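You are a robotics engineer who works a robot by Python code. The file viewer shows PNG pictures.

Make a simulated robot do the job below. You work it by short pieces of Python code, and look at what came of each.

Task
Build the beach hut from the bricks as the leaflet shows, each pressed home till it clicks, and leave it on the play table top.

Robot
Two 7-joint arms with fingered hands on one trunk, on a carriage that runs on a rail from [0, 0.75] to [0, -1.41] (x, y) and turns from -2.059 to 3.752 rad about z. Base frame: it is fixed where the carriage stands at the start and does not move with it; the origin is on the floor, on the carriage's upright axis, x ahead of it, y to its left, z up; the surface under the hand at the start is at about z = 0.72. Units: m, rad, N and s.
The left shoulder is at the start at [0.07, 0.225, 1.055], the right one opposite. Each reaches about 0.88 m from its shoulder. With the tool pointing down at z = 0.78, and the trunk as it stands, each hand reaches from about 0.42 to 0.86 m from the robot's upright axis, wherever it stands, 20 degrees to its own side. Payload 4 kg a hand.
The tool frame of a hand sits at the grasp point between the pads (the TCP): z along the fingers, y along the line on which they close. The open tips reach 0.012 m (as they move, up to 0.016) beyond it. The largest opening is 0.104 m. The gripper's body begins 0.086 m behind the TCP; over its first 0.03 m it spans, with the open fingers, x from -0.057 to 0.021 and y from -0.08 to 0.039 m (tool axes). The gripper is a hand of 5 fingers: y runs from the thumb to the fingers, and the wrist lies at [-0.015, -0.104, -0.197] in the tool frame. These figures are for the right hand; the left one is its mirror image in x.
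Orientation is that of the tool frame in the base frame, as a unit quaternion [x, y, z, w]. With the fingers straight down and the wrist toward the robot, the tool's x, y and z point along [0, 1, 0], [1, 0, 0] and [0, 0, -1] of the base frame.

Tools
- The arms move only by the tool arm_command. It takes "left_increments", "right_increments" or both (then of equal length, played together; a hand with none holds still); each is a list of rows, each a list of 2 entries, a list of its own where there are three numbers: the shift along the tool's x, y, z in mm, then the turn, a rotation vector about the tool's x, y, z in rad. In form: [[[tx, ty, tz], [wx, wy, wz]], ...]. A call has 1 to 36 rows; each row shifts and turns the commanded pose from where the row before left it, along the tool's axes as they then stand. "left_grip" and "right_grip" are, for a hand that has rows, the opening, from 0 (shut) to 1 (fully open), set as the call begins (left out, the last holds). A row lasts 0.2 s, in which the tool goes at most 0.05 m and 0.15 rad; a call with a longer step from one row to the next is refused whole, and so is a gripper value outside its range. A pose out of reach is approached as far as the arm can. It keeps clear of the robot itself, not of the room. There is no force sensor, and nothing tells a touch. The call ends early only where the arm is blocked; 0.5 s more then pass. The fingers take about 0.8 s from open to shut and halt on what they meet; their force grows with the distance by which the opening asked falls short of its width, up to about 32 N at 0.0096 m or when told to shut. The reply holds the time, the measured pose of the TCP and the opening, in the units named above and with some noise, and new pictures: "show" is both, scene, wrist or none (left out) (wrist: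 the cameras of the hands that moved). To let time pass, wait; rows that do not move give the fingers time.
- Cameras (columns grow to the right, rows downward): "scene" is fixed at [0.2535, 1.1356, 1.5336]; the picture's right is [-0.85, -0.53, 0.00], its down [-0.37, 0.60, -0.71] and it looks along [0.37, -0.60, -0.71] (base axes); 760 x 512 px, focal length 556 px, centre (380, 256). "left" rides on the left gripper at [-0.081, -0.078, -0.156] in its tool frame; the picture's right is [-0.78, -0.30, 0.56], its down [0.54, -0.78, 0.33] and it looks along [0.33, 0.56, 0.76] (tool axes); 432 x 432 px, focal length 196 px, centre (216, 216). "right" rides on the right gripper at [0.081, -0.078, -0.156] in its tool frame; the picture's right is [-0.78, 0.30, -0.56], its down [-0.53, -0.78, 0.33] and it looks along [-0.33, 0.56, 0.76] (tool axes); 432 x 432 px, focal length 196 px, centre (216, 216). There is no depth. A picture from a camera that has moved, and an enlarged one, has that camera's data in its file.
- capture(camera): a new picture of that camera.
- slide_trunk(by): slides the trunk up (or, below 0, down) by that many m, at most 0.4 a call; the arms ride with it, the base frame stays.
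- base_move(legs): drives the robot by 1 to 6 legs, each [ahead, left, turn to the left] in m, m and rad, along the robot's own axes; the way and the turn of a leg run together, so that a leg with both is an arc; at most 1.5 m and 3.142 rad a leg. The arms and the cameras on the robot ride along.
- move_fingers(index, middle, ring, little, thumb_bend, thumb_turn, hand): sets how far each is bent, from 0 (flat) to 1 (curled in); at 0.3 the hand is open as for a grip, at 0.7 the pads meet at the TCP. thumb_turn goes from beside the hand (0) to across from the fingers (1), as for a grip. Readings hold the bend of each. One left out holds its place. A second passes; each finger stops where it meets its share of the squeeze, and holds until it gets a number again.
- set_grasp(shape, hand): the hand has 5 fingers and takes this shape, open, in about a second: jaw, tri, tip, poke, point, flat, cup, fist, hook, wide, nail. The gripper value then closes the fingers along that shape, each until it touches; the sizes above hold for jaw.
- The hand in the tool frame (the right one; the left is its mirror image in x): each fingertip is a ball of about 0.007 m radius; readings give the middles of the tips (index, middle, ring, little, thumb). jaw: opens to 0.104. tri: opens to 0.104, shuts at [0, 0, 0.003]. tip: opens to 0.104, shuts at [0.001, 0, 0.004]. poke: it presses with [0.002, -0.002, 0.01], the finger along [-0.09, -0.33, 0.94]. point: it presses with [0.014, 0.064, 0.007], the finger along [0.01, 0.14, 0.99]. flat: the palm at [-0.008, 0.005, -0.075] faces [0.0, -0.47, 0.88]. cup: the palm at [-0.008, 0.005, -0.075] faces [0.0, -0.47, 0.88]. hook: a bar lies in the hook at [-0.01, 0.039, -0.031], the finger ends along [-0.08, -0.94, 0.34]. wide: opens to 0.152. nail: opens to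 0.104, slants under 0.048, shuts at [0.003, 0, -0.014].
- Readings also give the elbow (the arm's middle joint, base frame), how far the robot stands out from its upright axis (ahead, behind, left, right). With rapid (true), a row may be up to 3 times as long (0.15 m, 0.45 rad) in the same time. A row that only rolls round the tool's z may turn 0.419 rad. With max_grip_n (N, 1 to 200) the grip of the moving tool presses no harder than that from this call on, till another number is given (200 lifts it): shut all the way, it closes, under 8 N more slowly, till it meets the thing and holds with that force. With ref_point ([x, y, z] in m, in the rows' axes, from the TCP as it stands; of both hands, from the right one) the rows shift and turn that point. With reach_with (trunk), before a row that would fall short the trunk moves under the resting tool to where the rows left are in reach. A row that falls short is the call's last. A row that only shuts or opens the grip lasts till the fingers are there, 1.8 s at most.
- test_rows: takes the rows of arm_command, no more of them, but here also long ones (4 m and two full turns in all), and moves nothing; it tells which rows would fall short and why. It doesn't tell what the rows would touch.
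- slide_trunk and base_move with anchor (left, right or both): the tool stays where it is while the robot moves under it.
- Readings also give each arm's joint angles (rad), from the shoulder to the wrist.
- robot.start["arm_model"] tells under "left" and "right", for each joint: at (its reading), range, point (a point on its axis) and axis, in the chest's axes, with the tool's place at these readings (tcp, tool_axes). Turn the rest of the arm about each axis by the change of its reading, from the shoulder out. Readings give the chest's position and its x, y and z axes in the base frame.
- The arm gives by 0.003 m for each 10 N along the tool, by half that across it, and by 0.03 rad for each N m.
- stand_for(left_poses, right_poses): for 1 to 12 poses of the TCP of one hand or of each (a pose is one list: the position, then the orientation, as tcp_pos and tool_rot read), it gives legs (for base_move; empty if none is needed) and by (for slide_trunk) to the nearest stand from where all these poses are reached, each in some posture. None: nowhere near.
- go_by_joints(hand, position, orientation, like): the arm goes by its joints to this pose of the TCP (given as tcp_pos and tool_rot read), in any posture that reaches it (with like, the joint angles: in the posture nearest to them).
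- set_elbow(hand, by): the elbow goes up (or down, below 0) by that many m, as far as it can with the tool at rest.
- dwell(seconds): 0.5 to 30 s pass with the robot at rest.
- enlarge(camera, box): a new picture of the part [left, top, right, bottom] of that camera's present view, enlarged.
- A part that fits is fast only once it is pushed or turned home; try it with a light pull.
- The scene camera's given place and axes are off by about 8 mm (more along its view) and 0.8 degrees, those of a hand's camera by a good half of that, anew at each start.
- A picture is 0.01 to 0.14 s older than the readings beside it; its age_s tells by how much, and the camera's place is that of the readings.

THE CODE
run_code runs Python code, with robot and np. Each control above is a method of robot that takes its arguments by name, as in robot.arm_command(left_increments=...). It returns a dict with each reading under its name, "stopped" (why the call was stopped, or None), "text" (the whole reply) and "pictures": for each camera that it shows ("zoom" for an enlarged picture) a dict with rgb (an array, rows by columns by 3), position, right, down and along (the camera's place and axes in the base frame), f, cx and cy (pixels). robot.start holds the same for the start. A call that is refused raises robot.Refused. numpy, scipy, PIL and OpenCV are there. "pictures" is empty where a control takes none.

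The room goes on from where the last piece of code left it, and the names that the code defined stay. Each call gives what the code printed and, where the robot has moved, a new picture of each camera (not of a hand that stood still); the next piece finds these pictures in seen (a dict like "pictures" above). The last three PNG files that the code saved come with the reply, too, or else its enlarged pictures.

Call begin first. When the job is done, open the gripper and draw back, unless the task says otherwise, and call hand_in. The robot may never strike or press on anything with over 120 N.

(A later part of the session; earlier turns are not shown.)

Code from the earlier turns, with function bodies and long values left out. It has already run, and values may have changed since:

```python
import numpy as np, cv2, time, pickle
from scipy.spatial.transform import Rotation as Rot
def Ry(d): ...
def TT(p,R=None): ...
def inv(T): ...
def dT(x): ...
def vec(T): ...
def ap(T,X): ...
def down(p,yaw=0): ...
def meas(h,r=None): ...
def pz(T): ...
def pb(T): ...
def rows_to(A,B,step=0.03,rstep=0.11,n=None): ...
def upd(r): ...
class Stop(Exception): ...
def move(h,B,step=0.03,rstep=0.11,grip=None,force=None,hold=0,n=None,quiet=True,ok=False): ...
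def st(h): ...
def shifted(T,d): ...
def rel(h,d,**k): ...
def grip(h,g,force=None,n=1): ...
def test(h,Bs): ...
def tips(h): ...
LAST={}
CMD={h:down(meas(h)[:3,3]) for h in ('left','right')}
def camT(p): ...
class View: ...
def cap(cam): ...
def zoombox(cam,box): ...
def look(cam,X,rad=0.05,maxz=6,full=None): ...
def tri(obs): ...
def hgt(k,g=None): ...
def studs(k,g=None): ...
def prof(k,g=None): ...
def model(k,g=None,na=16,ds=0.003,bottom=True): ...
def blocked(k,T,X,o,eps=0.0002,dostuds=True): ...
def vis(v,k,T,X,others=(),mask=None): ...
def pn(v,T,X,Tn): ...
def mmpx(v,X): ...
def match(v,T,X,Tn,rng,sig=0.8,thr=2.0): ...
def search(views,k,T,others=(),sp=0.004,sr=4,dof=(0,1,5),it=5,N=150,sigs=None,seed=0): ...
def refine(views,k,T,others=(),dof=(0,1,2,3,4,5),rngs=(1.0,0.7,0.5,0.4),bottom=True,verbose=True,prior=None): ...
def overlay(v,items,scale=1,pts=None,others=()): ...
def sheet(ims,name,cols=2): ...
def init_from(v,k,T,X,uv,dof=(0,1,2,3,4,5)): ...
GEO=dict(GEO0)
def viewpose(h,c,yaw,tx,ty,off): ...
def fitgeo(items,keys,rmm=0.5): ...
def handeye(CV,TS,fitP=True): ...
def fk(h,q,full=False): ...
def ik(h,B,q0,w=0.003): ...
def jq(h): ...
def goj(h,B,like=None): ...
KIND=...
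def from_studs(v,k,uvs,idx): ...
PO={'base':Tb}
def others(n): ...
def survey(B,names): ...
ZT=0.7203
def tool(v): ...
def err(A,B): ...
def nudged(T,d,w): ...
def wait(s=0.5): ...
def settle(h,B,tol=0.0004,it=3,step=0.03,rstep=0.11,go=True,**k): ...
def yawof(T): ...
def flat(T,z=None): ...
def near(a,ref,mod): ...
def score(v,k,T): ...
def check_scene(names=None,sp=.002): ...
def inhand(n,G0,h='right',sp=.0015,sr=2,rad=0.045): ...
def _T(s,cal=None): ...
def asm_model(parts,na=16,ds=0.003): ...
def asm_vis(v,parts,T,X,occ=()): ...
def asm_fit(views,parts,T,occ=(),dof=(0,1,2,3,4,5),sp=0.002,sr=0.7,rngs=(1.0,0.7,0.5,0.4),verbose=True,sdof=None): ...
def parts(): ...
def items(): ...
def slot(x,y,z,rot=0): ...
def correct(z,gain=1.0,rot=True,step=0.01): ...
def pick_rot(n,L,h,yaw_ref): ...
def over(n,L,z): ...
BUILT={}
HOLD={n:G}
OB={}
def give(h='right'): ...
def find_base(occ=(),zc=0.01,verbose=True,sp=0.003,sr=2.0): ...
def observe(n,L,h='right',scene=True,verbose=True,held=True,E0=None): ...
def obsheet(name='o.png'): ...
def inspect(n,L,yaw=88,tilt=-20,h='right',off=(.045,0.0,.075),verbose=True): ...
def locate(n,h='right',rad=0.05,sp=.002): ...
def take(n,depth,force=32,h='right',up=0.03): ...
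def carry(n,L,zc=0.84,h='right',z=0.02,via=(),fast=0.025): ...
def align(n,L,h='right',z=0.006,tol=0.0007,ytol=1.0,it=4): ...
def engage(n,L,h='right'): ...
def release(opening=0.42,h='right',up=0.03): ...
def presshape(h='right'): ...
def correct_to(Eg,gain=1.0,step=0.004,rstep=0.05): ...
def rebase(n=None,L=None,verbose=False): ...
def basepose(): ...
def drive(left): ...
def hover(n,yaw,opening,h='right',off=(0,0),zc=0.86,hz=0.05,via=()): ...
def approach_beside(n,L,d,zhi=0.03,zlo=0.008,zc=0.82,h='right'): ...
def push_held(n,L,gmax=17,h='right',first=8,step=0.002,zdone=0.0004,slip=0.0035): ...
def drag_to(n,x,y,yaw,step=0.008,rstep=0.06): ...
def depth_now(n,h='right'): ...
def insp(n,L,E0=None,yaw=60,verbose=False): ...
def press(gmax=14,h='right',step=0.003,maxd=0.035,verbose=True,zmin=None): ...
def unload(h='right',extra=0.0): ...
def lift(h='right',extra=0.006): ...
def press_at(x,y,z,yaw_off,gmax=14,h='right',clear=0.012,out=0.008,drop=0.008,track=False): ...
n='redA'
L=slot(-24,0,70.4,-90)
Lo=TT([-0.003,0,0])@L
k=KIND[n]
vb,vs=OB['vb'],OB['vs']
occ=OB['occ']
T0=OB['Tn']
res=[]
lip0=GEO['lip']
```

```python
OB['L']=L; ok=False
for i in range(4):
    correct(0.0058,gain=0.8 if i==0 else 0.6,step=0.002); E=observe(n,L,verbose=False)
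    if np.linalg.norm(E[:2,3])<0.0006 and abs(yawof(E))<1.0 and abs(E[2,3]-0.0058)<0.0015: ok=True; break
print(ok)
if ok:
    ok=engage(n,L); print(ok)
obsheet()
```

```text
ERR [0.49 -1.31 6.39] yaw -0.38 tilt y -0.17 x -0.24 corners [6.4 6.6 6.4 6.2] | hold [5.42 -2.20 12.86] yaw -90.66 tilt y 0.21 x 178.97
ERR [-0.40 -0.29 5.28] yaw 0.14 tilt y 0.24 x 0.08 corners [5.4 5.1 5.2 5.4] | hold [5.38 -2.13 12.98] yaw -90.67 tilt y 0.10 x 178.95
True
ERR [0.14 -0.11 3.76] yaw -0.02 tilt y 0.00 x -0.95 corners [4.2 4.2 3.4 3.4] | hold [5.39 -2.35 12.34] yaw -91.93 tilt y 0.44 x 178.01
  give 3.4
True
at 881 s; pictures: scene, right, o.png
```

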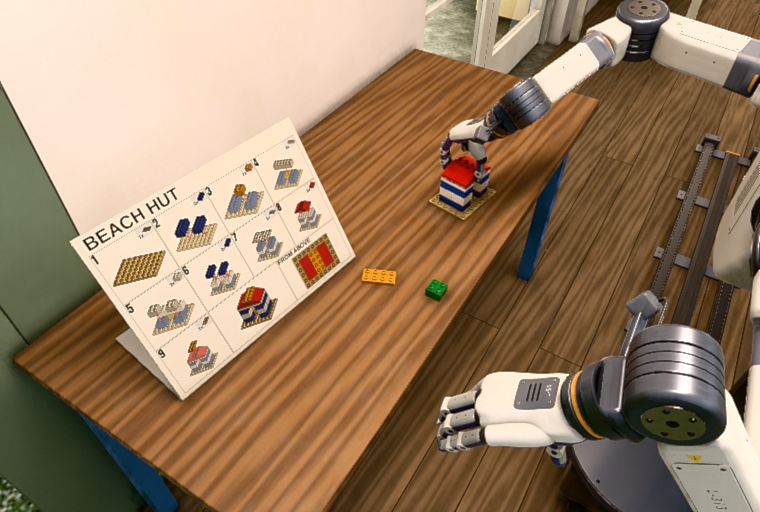

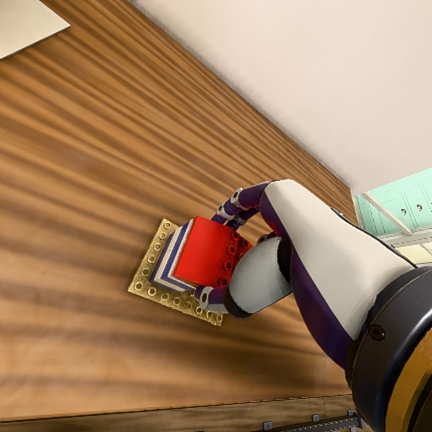

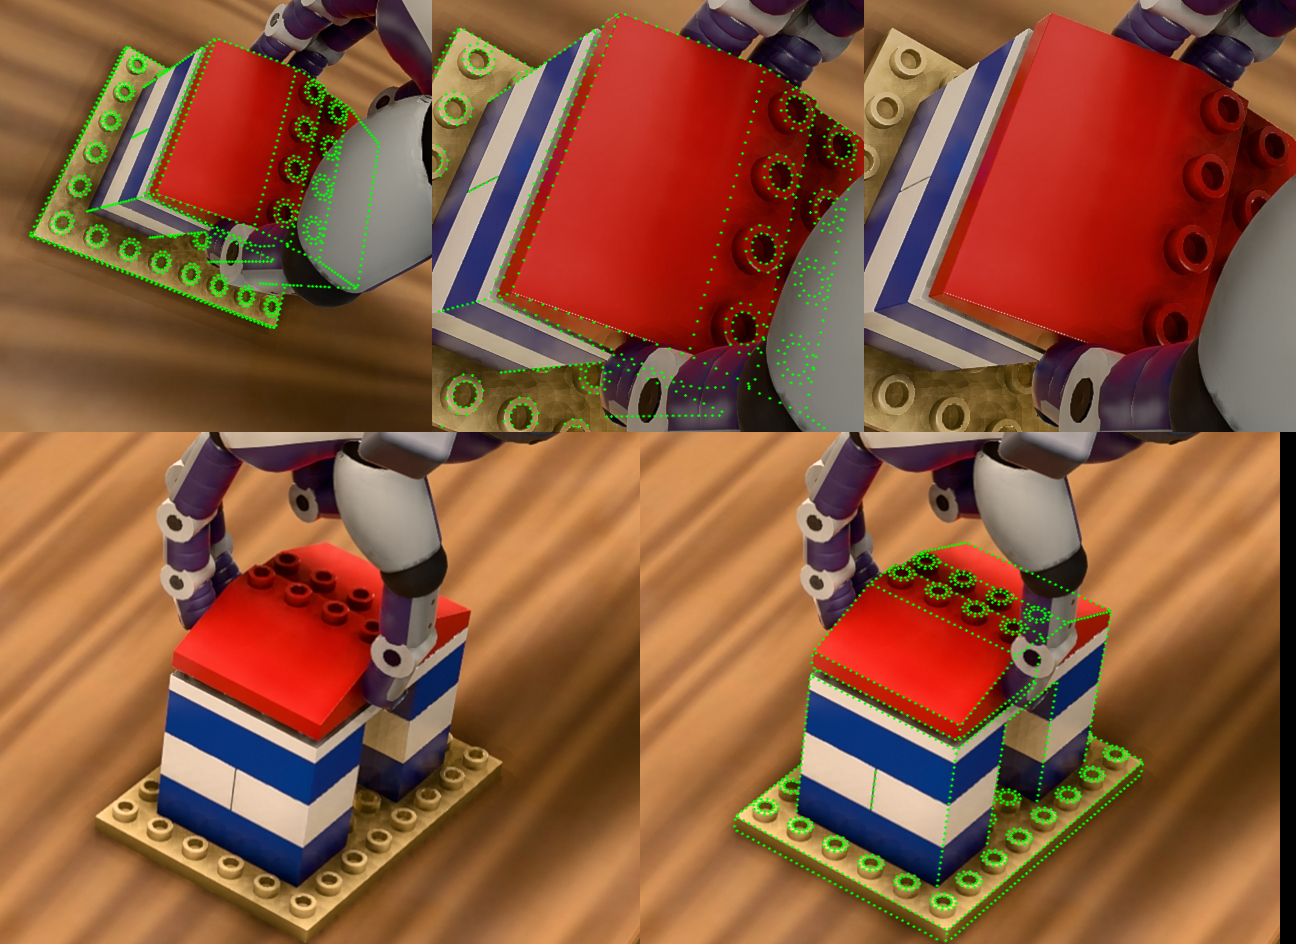

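```python
grip('right',0,force=24); wait(); E=push_held(n,L,first=8,gmax=12,slip=0.002); obsheet()
```

```text
press z/give: 807.5/6.0 806.9/7.7 806.7/8.5
ERR [0.05 -0.08 3.52] yaw -0.05 tilt y 0.13 x -1.05 corners [4.  3.9 3.  3.2] | hold [5.03 -2.21 11.92] yaw -91.65 tilt y 0.34 x 178.02
   give 8.5
ERR [0.07 -0.09 3.45] yaw -0.08 tilt y 0.15 x -1.14 corners [4.  3.8 2.9 3.1] | hold [5.06 -2.24 11.68] yaw -91.61 tilt y 0.39 x 177.97
   give 10.2
ERR [-0.02 -0.02 3.28] yaw -0.02 tilt y 0.34 x -1.27 corners [4.  3.6 2.6 2.9] | hold [5.02 -2.47 11.43] yaw -91.77 tilt y 0.11 x 178.02
   give 11.9
ERR [0.07 -0.05 3.11] yaw -0.06 tilt y 0.55 x -1.54 corners [4.1 3.4 2.2 2.8] | hold [4.95 -2.36 11.01] yaw -91.80 tilt y 0.19 x 177.82
   give 12.4
at 888 s; pictures: scene, right, o.png
```

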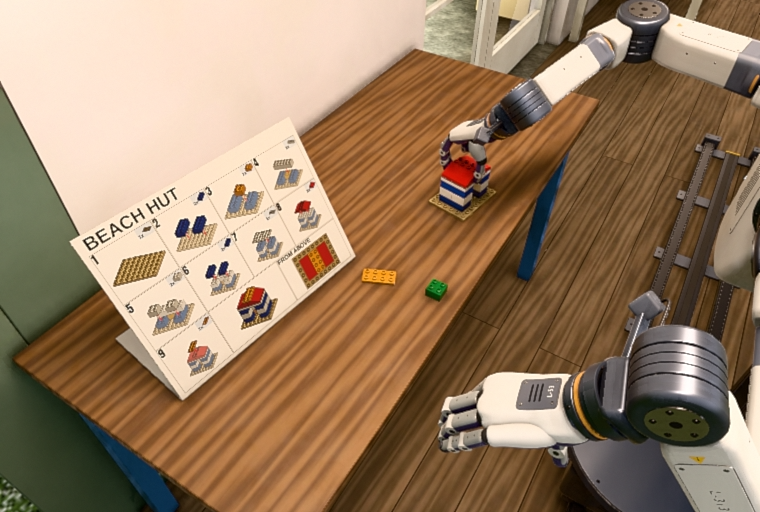

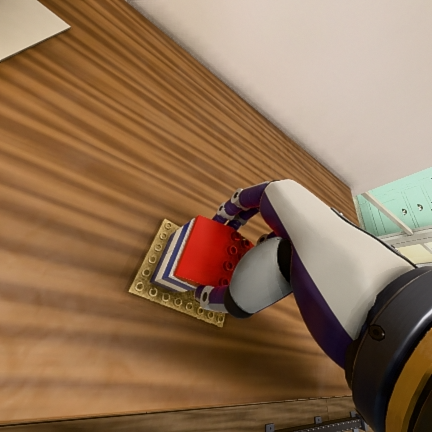

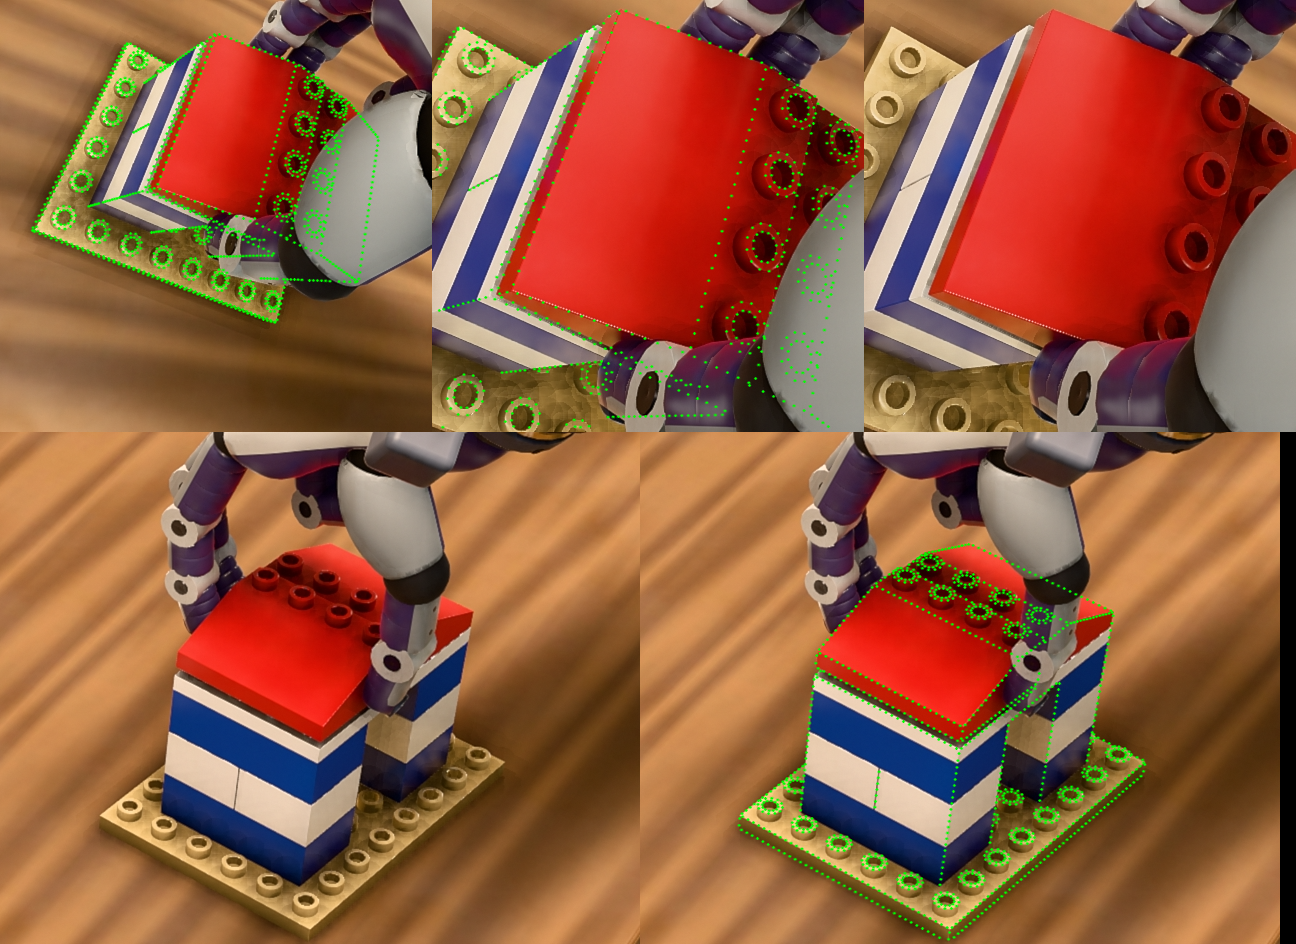

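```python
z0=HOLD[n][2,3]
for i in range(4):
    rel('right',[0,0,-0.002],step=0.0015,hold=1); wait(); E=observe(n,L,verbose=False); print('  give %.1f'%give('right'))
    if give('right')>15.5 or z0-HOLD[n][2,3]>0.0015 or E[2,3]<0.0006: break
obsheet()
```

```text
ERR [0.10 -0.08 2.63] yaw -0.02 tilt y 0.82 x -2.87 corners [4.3 3.4 1.  1.9] | hold [5.03 -2.52 10.34] yaw -91.88 tilt y -0.46 x 176.61
  give 12.9
ERR [0.04 -0.07 2.57] yaw -0.03 tilt y 0.85 x -2.86 corners [4.2 3.3 0.9 1.8] | hold [5.07 -2.44 9.87] yaw -91.88 tilt y -0.40 x 176.63
  give 15.6
at 891 s; pictures: scene, o.png
```

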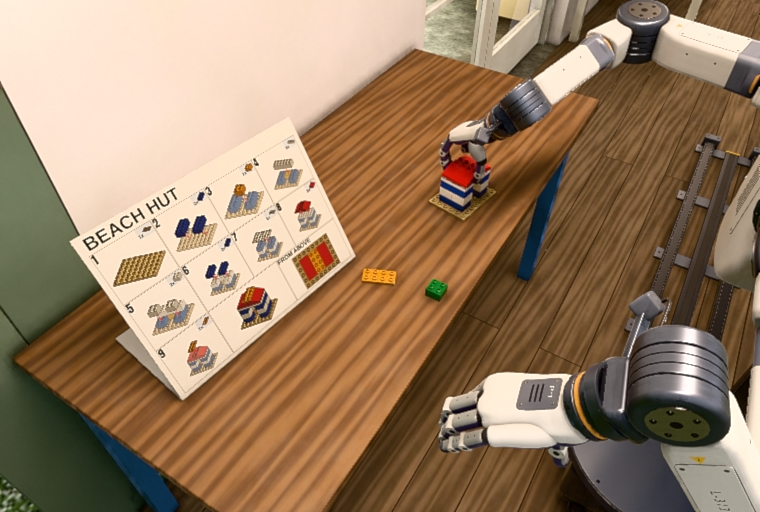

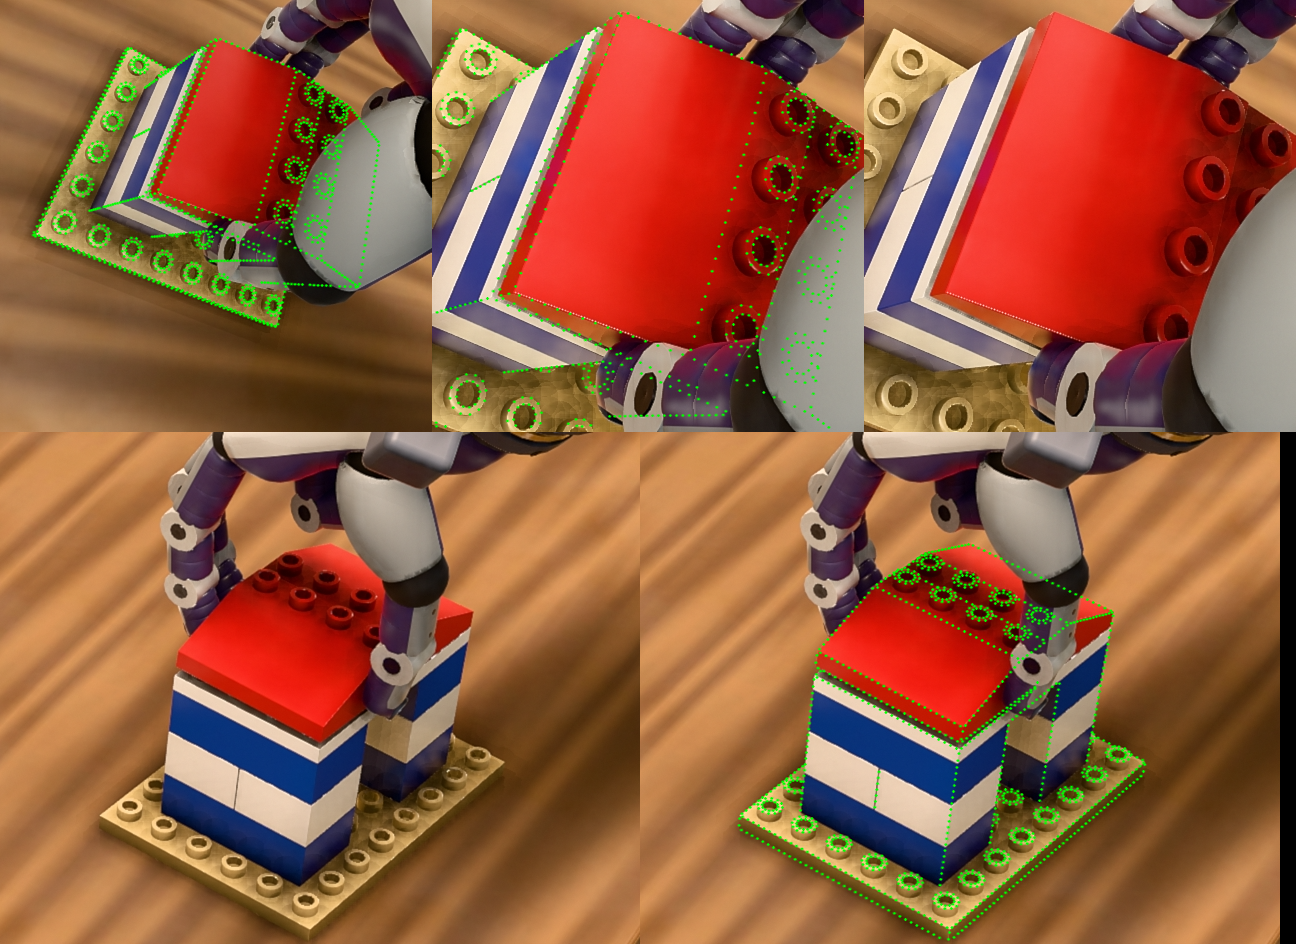

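```python
release(0.74,up=0.05); presshape(); print((tips('right')*1e3).round(1))
print([k for k in LAST['r'] if 'right' in k]); print(LAST['r']['text'][:1500])
import inspect as _I
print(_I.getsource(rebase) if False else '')
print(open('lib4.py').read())
```

```text
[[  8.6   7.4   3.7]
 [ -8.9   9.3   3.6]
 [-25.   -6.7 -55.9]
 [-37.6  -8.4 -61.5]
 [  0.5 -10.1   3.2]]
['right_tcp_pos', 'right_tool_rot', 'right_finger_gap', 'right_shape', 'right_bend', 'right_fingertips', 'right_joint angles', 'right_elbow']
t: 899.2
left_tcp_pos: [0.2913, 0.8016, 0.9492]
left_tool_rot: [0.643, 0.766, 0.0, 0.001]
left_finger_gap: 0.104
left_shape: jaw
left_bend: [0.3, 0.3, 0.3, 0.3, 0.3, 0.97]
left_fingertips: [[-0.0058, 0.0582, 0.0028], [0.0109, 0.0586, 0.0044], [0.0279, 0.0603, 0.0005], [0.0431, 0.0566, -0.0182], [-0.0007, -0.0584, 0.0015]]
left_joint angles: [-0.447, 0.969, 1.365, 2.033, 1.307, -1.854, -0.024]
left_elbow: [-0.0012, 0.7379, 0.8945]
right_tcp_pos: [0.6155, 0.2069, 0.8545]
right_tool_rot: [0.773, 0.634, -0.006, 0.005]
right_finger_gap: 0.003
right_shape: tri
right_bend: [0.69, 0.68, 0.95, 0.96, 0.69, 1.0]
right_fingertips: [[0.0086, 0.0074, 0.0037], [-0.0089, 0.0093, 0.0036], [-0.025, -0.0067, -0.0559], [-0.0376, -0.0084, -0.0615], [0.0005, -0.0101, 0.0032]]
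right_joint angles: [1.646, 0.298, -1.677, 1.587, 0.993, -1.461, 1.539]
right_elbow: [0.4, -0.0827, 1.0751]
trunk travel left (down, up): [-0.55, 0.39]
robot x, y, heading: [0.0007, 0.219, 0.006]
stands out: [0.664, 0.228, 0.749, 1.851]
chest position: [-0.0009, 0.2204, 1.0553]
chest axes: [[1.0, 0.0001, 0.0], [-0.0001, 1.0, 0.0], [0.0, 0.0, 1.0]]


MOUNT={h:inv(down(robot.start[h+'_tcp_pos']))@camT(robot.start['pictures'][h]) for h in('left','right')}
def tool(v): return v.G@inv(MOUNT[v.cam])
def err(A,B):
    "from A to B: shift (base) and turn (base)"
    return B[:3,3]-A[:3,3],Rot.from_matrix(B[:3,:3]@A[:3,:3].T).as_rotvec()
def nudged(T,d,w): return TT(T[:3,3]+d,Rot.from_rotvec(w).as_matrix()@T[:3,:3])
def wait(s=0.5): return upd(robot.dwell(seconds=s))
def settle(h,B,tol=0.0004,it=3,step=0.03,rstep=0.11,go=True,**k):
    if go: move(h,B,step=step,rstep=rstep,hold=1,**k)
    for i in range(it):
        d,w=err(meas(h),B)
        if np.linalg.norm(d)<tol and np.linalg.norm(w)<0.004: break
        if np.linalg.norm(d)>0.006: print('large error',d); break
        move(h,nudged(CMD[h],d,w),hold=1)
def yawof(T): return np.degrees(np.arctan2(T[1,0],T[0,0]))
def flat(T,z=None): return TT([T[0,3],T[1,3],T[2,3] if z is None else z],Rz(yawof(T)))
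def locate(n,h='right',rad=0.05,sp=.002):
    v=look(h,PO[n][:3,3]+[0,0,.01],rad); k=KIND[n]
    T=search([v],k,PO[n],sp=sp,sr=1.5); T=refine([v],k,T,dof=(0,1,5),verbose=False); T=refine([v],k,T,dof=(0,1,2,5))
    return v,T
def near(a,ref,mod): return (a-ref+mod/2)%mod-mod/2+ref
at 899 s; pictures: scene, right
```

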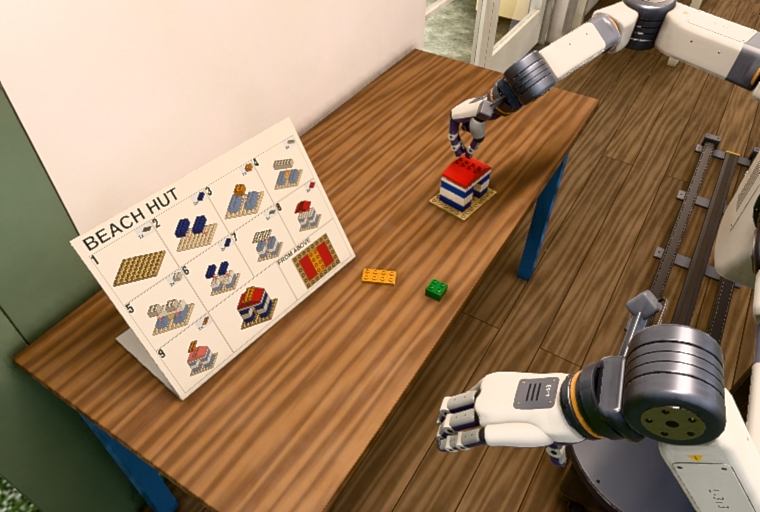

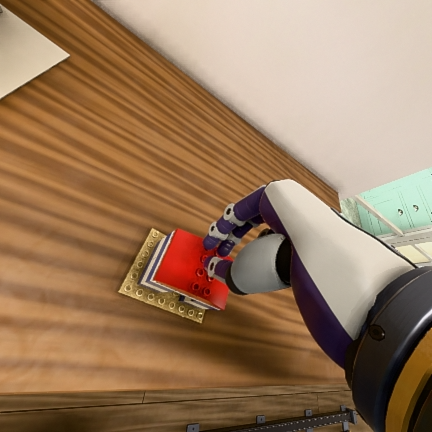

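```python
r=upd(robot.move_fingers(thumb_bend=0.05,hand='right')); wait(); print((tips('right')*1e3).round(1), LAST['r']['right_bend'], LAST['r']['right_shape'])
rebase(n,L); print(pb(PO['base']))
P=ap(PO['base'],np.array([-36,0,70.4+15.1])*1e-3); yaw=yawof(PO['base'])+180
t=tips('right')[:2].mean(0); B=down(P+[0,0,0.0075],yaw)@TT(-t); print(pz(B))
print((ap(inv(PO['base'])@B,tips('right'))*1e3).round(1))
print(test('right',[shifted(B,[0,0,0.04]),B]))
```

```text
[[  8.6   7.4   3.7]
 [ -8.9   9.3   3.6]
 [-25.   -6.7 -55.9]
 [-37.6  -8.4 -61.5]
 [ -9.1 -72.4  -4.4]] [0.69, 0.68, 0.95, 0.96, 0.13, 1.0] fingers
[611.35 189.23 720.30] yaw -99.56 tilt y 0.00 x 0.00
[615.8 216.5 816.9] yaw 80.44 tilt y 0.00 x 0.00
[[-35.1  -8.8  93. ]
 [-37.    8.8  93.1]
 [-20.9  24.9 152.6]
 [-19.2  37.5 158.2]
 [ 44.8   9.  101.1]]
every row is in reach
right fingertips at the last pose, as now bent (base frame): [[0.608, 0.227, 0.813], [0.625, 0.225, 0.813], [0.639, 0.206, 0.873], [0.65, 0.203, 0.879], [0.612, 0.145, 0.821]]
at 901 s; pictures: scene, right, 2304_zoom.png
```

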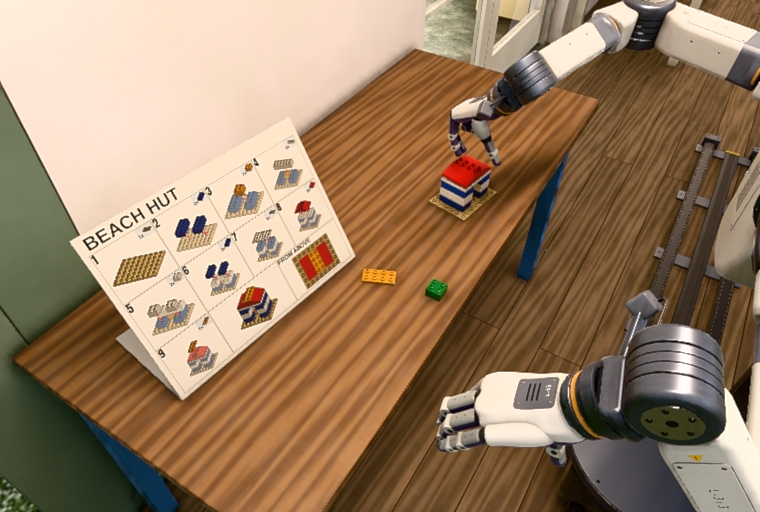

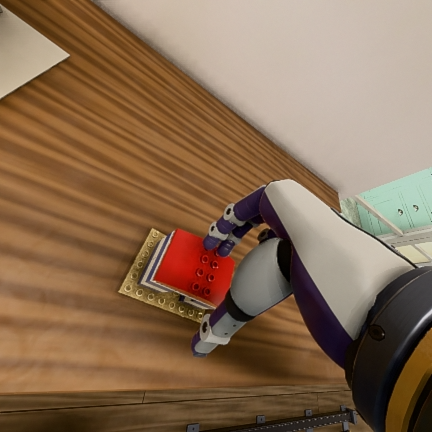

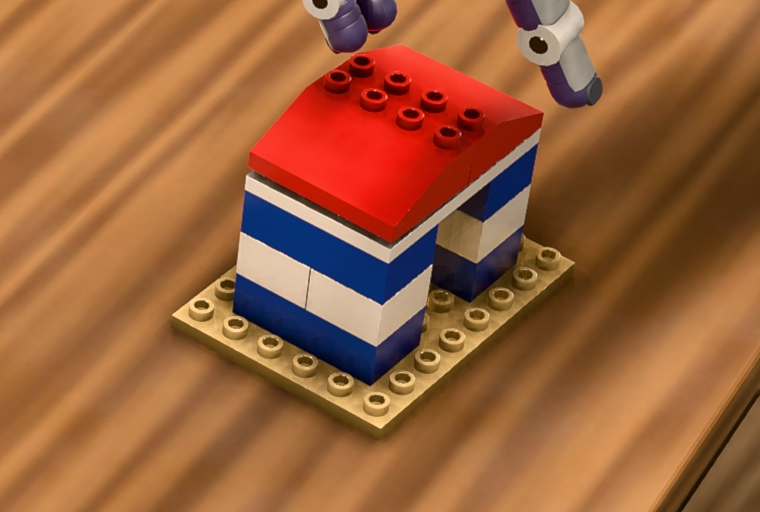

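```python
press_at(-36,3,70.4+15.1,90,gmax=16,out=0.03,track=True)
E=insp(n,L,E0=TT([0,0,0.001])); obsheet()
```

```text
before [611.32 189.26 720.30] yaw -99.62 tilt y 0.00 x 0.00 [618.3 217.0 819.8] yaw 80.71 tilt y -0.02 x -0.23
  press z/give: 818.4/1.4 816.7/2.7 817.1/6.1 816.9/8.9 815.0/10.0 812.8/10.8 812.2/13.2 811.9/15.9 811.4/16.4
   loaded [611.29 189.17 720.30] yaw -99.62 tilt y 0.00 x 0.00 [618.4 222.6 811.4] yaw 80.60 tilt y -1.19 x -0.48 [ 8.1  5.8  2.9 -9.4  5.5  0.9]
   after  [611.01 187.44 720.30] yaw -99.59 tilt y 0.00 x 0.00
ERR [0.07 0.09 1.30] yaw -0.07 tilt y 0.68 x 1.93 corners [0.9 0.1 1.7 2.5]
at 920 s; pictures: scene, right, o.png
```

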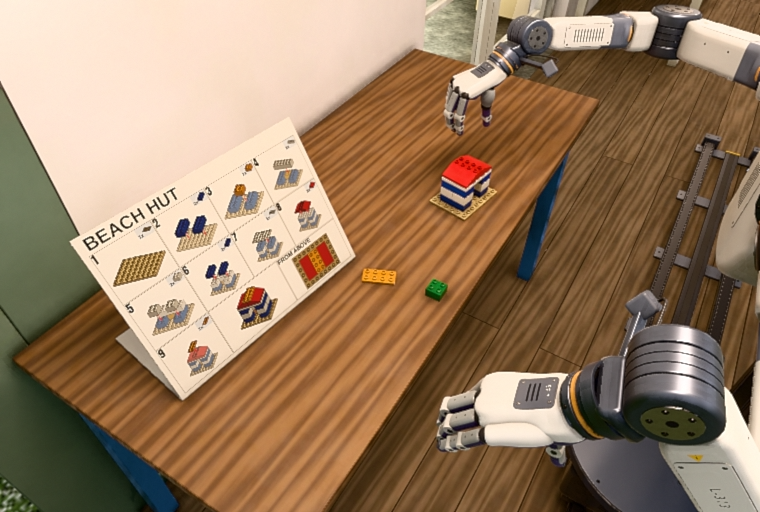

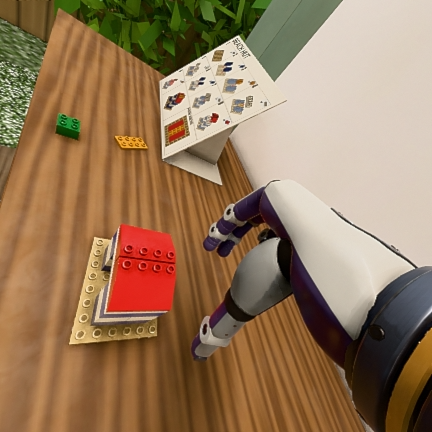

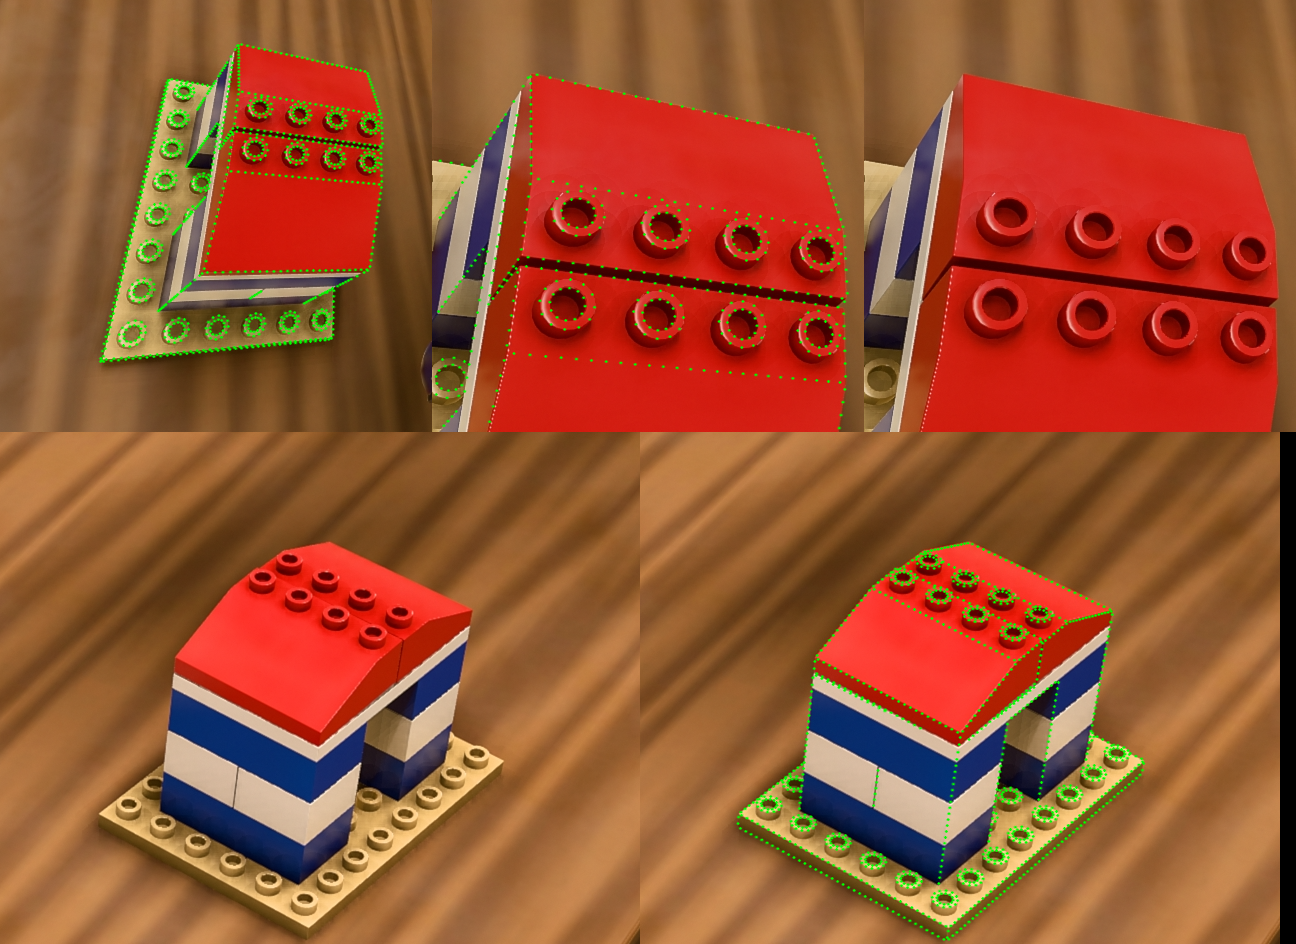

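```python
press_at(-20,6,70.4+19.2+0.5,90,gmax=19,out=0.03,track=True)
E=insp(n,L,E0=TT([0,0,0.0005])); obsheet()
```

```text
before [611.01 187.44 720.30] yaw -99.57 tilt y 0.00 x 0.00 [617.1 200.0 823.6] yaw 80.71 tilt y 0.24 x 0.10
  press z/give: 821.8/0.6 820.4/2.2 820.8/5.6 820.1/7.9 819.5/10.3 818.5/12.3 818.0/14.8 817.8/17.6 816.1/17.6 816.0/19.2
   loaded [610.95 187.22 720.30] yaw -99.57 tilt y 0.00 x 0.00 [617.4 205.7 816.0] yaw 80.71 tilt y -1.06 x -0.37 [ 6.8  2.9  0.8 -9.6  5.7  1.2]
   after  [610.87 182.73 720.30] yaw -99.60 tilt y 0.00 x 0.00
ERR [0.15 0.07 0.38] yaw -0.07 tilt y 0.00 x -0.59 corners [0.6 0.6 0.1 0.1]
at 939 s; pictures: scene, right, o.png
```

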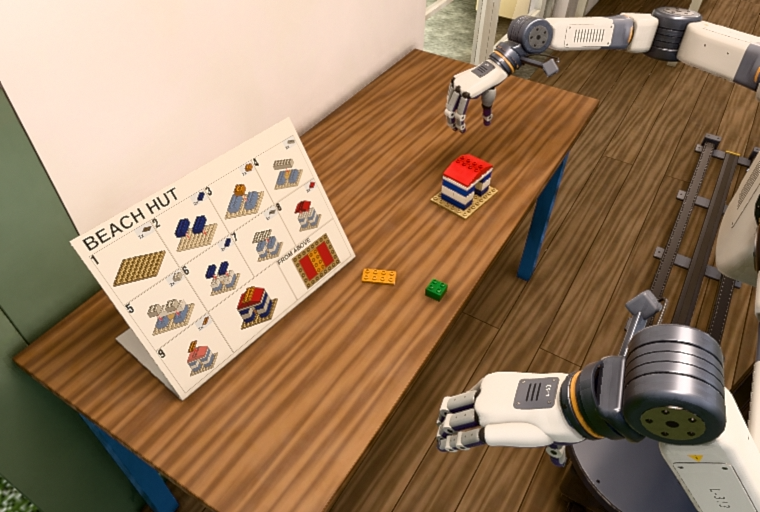

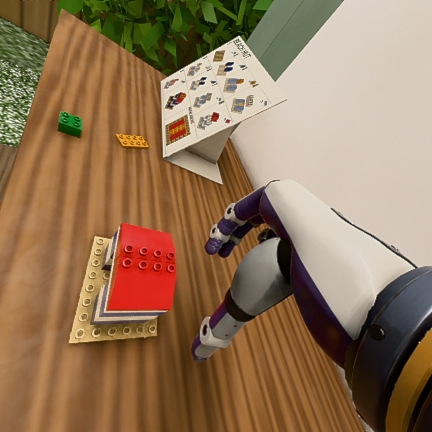

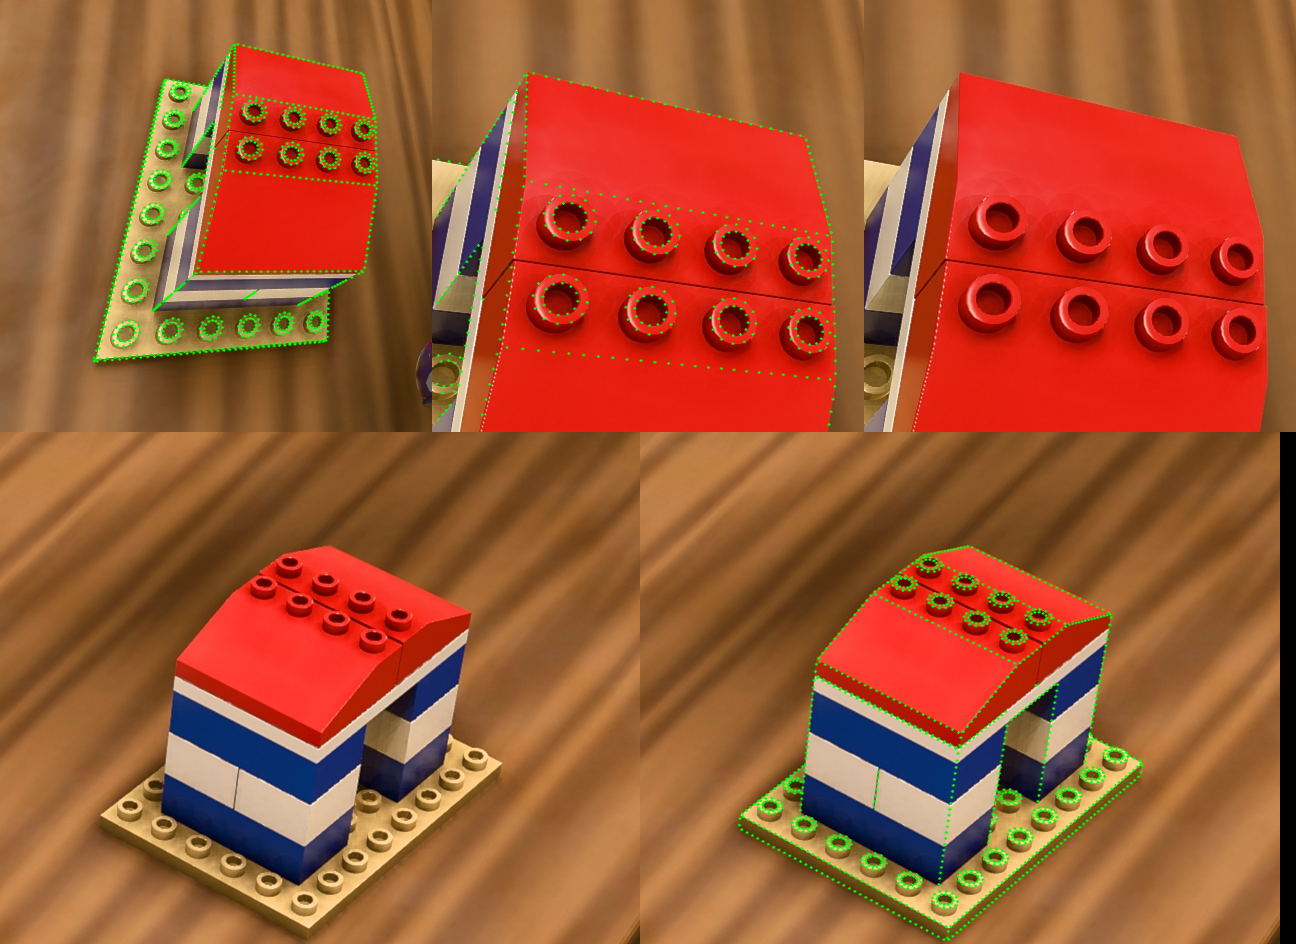

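```python
BUILT[n]=L
vs=cap('scene'); vr=cap('right')
def ray(v,uv):
    T=v.T(); d=T[:3,:3]@np.array([(uv[0]-v.cx)/v.f,(uv[1]-v.cy)/v.f,1.]); return T[:3,3],d/np.linalg.norm(d)
def onz(v,uv,z):
    o,d=ray(v,uv); return o+d*(z-o[2])/d[2]
def tri2(a,b):
    A=np.zeros((3,3));c=np.zeros(3)
    for o,d in (a,b):
        M=np.eye(3)-np.outer(d,d); A+=M; c+=M@o
    p=np.linalg.solve(A,c); return p,[np.linalg.norm(np.cross(p-o,d)) for o,d in (a,b)]
print(onz(vs,(355,258),ZT),onz(vs,(181,399),ZT),onz(vr,(164,156),ZT),onz(vr,(161,82),ZT))
print(tri2(ray(vs,(289,118)),ray(vr,(287,99))),tri2(ray(vs,(71,241)),ray(vr,(242,36))))
print(pb(PO['oplate']),pb(PO['green']))
z1=look('scene',ap(PO['base'],[-0.048,0,0.072]),0.03)
sheet([z1],'o.png',1)
```

```text
[0.7139 0.475  0.7203] [0.7755 0.89   0.7203] [0.7186 0.4901 0.7203] [0.771  0.9027 0.7203]
(array([0.8606, 0.4557, 0.9847]), [np.float64(0.00017441227348439768), np.float64(0.00017441227348444772)]) (array([0.9191, 0.8686, 0.9881]), [np.float64(0.0026461470227660865), np.float64(0.0026461470227660505)])
[643.34 496.01 720.30] yaw -155.21 tilt y 0.00 x 0.00 [530.88 471.48 720.30] yaw -179.33 tilt y 0.00 x 0.00
at 939 s; pictures: o.png
```

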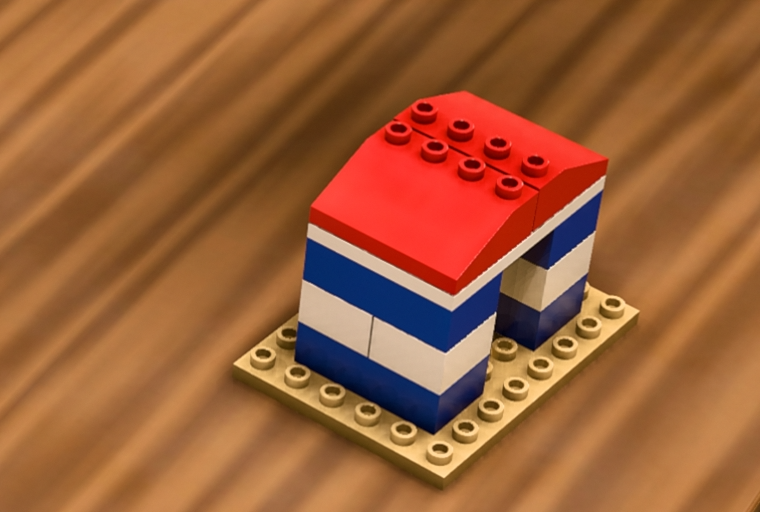

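```python
import dis,io
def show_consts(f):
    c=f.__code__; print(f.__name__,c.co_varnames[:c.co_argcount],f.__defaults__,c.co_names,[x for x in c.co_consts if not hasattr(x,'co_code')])
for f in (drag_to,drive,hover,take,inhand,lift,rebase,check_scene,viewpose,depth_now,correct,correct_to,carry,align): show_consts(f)
n='oplate'; p=PO[n][:3,3]
B=down([p[0],p[1],ZT+0.02],24.8)
W=[shifted(CMD['right'],[0,0,0.02]),down([0.6,0.38,0.88],35),shifted(B,[0,0,0.1]),B]
print(pz(CMD['right'])); print(test('right',W))
print(robot.stand_for(right_poses=[list(B[:3,3])+list(Rot.from_matrix(B[:3,:3]).as_quat())])['text'])
```

```text
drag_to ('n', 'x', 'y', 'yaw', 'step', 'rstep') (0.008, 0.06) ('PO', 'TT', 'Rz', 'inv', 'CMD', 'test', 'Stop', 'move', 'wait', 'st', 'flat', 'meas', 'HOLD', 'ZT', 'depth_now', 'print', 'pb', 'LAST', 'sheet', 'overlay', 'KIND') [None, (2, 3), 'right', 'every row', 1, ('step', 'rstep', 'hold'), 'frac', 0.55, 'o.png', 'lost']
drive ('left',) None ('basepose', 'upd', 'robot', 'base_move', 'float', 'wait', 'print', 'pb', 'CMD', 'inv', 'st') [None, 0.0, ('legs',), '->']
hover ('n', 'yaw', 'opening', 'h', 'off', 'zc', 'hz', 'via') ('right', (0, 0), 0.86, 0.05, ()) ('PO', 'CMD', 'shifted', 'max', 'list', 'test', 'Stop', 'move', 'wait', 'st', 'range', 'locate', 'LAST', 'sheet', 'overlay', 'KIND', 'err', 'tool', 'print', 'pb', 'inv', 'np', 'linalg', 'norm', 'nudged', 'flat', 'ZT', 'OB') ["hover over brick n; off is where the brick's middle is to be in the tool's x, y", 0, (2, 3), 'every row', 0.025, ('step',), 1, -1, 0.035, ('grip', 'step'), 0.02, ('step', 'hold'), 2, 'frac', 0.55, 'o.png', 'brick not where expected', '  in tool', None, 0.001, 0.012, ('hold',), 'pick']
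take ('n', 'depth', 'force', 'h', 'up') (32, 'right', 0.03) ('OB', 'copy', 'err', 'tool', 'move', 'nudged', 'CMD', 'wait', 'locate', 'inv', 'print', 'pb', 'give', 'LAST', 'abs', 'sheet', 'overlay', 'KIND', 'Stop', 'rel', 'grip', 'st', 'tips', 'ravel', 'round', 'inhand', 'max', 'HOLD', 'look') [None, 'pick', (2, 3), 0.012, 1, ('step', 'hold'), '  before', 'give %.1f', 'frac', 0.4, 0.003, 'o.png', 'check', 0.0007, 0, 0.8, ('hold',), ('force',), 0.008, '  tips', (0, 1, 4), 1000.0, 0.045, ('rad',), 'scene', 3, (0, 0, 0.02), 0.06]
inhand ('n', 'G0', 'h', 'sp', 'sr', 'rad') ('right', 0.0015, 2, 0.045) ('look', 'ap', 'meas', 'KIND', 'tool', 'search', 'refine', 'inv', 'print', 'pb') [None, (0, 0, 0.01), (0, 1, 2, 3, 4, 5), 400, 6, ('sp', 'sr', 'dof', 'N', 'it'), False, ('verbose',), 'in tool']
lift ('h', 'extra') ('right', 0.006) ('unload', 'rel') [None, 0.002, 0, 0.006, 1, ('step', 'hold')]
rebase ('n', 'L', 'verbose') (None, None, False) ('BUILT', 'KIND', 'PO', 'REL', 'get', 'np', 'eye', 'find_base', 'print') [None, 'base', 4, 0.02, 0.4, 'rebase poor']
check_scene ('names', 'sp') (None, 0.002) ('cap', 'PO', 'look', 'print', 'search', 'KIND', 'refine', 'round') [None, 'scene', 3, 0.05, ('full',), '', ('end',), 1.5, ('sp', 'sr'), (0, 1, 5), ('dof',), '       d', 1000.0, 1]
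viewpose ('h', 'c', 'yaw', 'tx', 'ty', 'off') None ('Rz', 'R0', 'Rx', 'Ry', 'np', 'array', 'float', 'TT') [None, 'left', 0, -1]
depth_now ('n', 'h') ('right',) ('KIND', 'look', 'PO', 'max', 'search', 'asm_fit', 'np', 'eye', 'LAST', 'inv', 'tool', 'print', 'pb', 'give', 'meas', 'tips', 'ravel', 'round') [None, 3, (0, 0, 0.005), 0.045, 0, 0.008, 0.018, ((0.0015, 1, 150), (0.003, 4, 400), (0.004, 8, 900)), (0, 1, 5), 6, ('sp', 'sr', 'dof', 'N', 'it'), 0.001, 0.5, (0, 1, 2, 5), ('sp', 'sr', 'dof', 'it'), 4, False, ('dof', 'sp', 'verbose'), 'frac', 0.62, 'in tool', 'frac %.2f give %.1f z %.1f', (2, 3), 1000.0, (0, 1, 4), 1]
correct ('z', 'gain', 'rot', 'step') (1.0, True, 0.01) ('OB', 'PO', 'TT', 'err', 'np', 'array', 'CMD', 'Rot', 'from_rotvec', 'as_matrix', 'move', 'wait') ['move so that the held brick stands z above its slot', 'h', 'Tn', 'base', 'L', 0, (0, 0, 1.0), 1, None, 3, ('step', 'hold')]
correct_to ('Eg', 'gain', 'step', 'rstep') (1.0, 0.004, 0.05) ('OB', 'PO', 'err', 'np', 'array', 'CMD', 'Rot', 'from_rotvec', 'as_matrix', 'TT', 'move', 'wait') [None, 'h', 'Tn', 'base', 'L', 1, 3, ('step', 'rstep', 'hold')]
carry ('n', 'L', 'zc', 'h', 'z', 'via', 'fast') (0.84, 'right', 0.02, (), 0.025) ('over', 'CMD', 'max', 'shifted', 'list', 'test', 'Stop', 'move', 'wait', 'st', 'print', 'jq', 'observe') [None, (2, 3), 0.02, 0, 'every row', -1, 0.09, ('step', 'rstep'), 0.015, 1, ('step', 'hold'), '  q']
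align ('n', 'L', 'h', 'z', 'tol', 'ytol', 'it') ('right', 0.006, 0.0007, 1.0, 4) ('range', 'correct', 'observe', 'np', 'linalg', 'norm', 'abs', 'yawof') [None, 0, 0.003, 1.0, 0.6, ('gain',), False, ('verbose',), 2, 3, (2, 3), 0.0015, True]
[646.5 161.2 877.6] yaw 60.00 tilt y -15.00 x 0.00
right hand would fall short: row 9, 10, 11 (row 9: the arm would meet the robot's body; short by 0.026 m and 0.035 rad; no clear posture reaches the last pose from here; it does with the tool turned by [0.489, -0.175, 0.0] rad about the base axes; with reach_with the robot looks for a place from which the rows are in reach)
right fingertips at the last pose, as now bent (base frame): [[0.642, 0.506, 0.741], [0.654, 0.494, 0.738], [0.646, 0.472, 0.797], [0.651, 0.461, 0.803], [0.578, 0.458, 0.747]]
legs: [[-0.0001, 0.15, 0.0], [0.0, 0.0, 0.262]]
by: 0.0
at 939 s; pictures: scene
```

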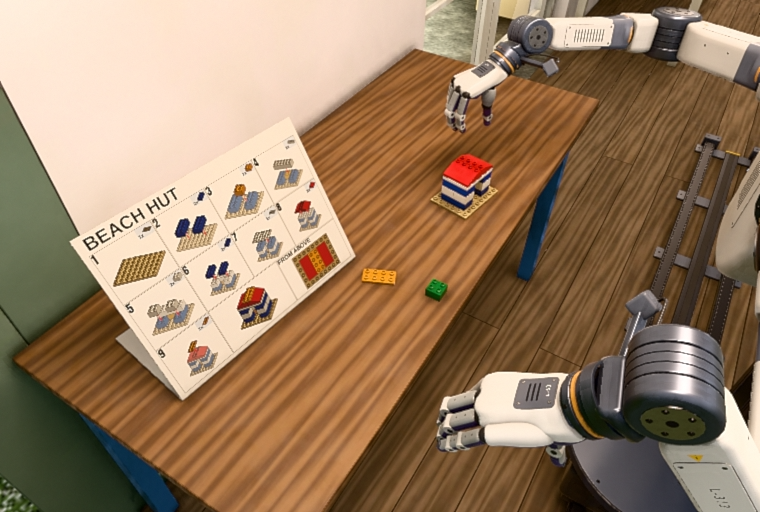

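```python
vl=cap('left'); vr=cap('right'); sheet([cv2.resize(vl.img,None,fx=2,fy=2),cv2.resize(vr.img,None,fx=2,fy=2)],'o.png',2); st('left'); print(vl.T().round(2))
```

```text
left cmd [291.2 802.4 948.7] yaw 10.07 tilt y -0.06 x -0.25 | meas [290.4 801.4 948.6] yaw 9.98 tilt y -0.07 x -0.09 gap 0.104 t 939.4
[[-0.16 -0.86  0.49  0.23]
 [-0.82  0.39  0.42  0.71]
 [-0.55 -0.34 -0.76  1.11]
 [ 0.    0.    0.    1.  ]]
at 939 s; pictures: o.png
```

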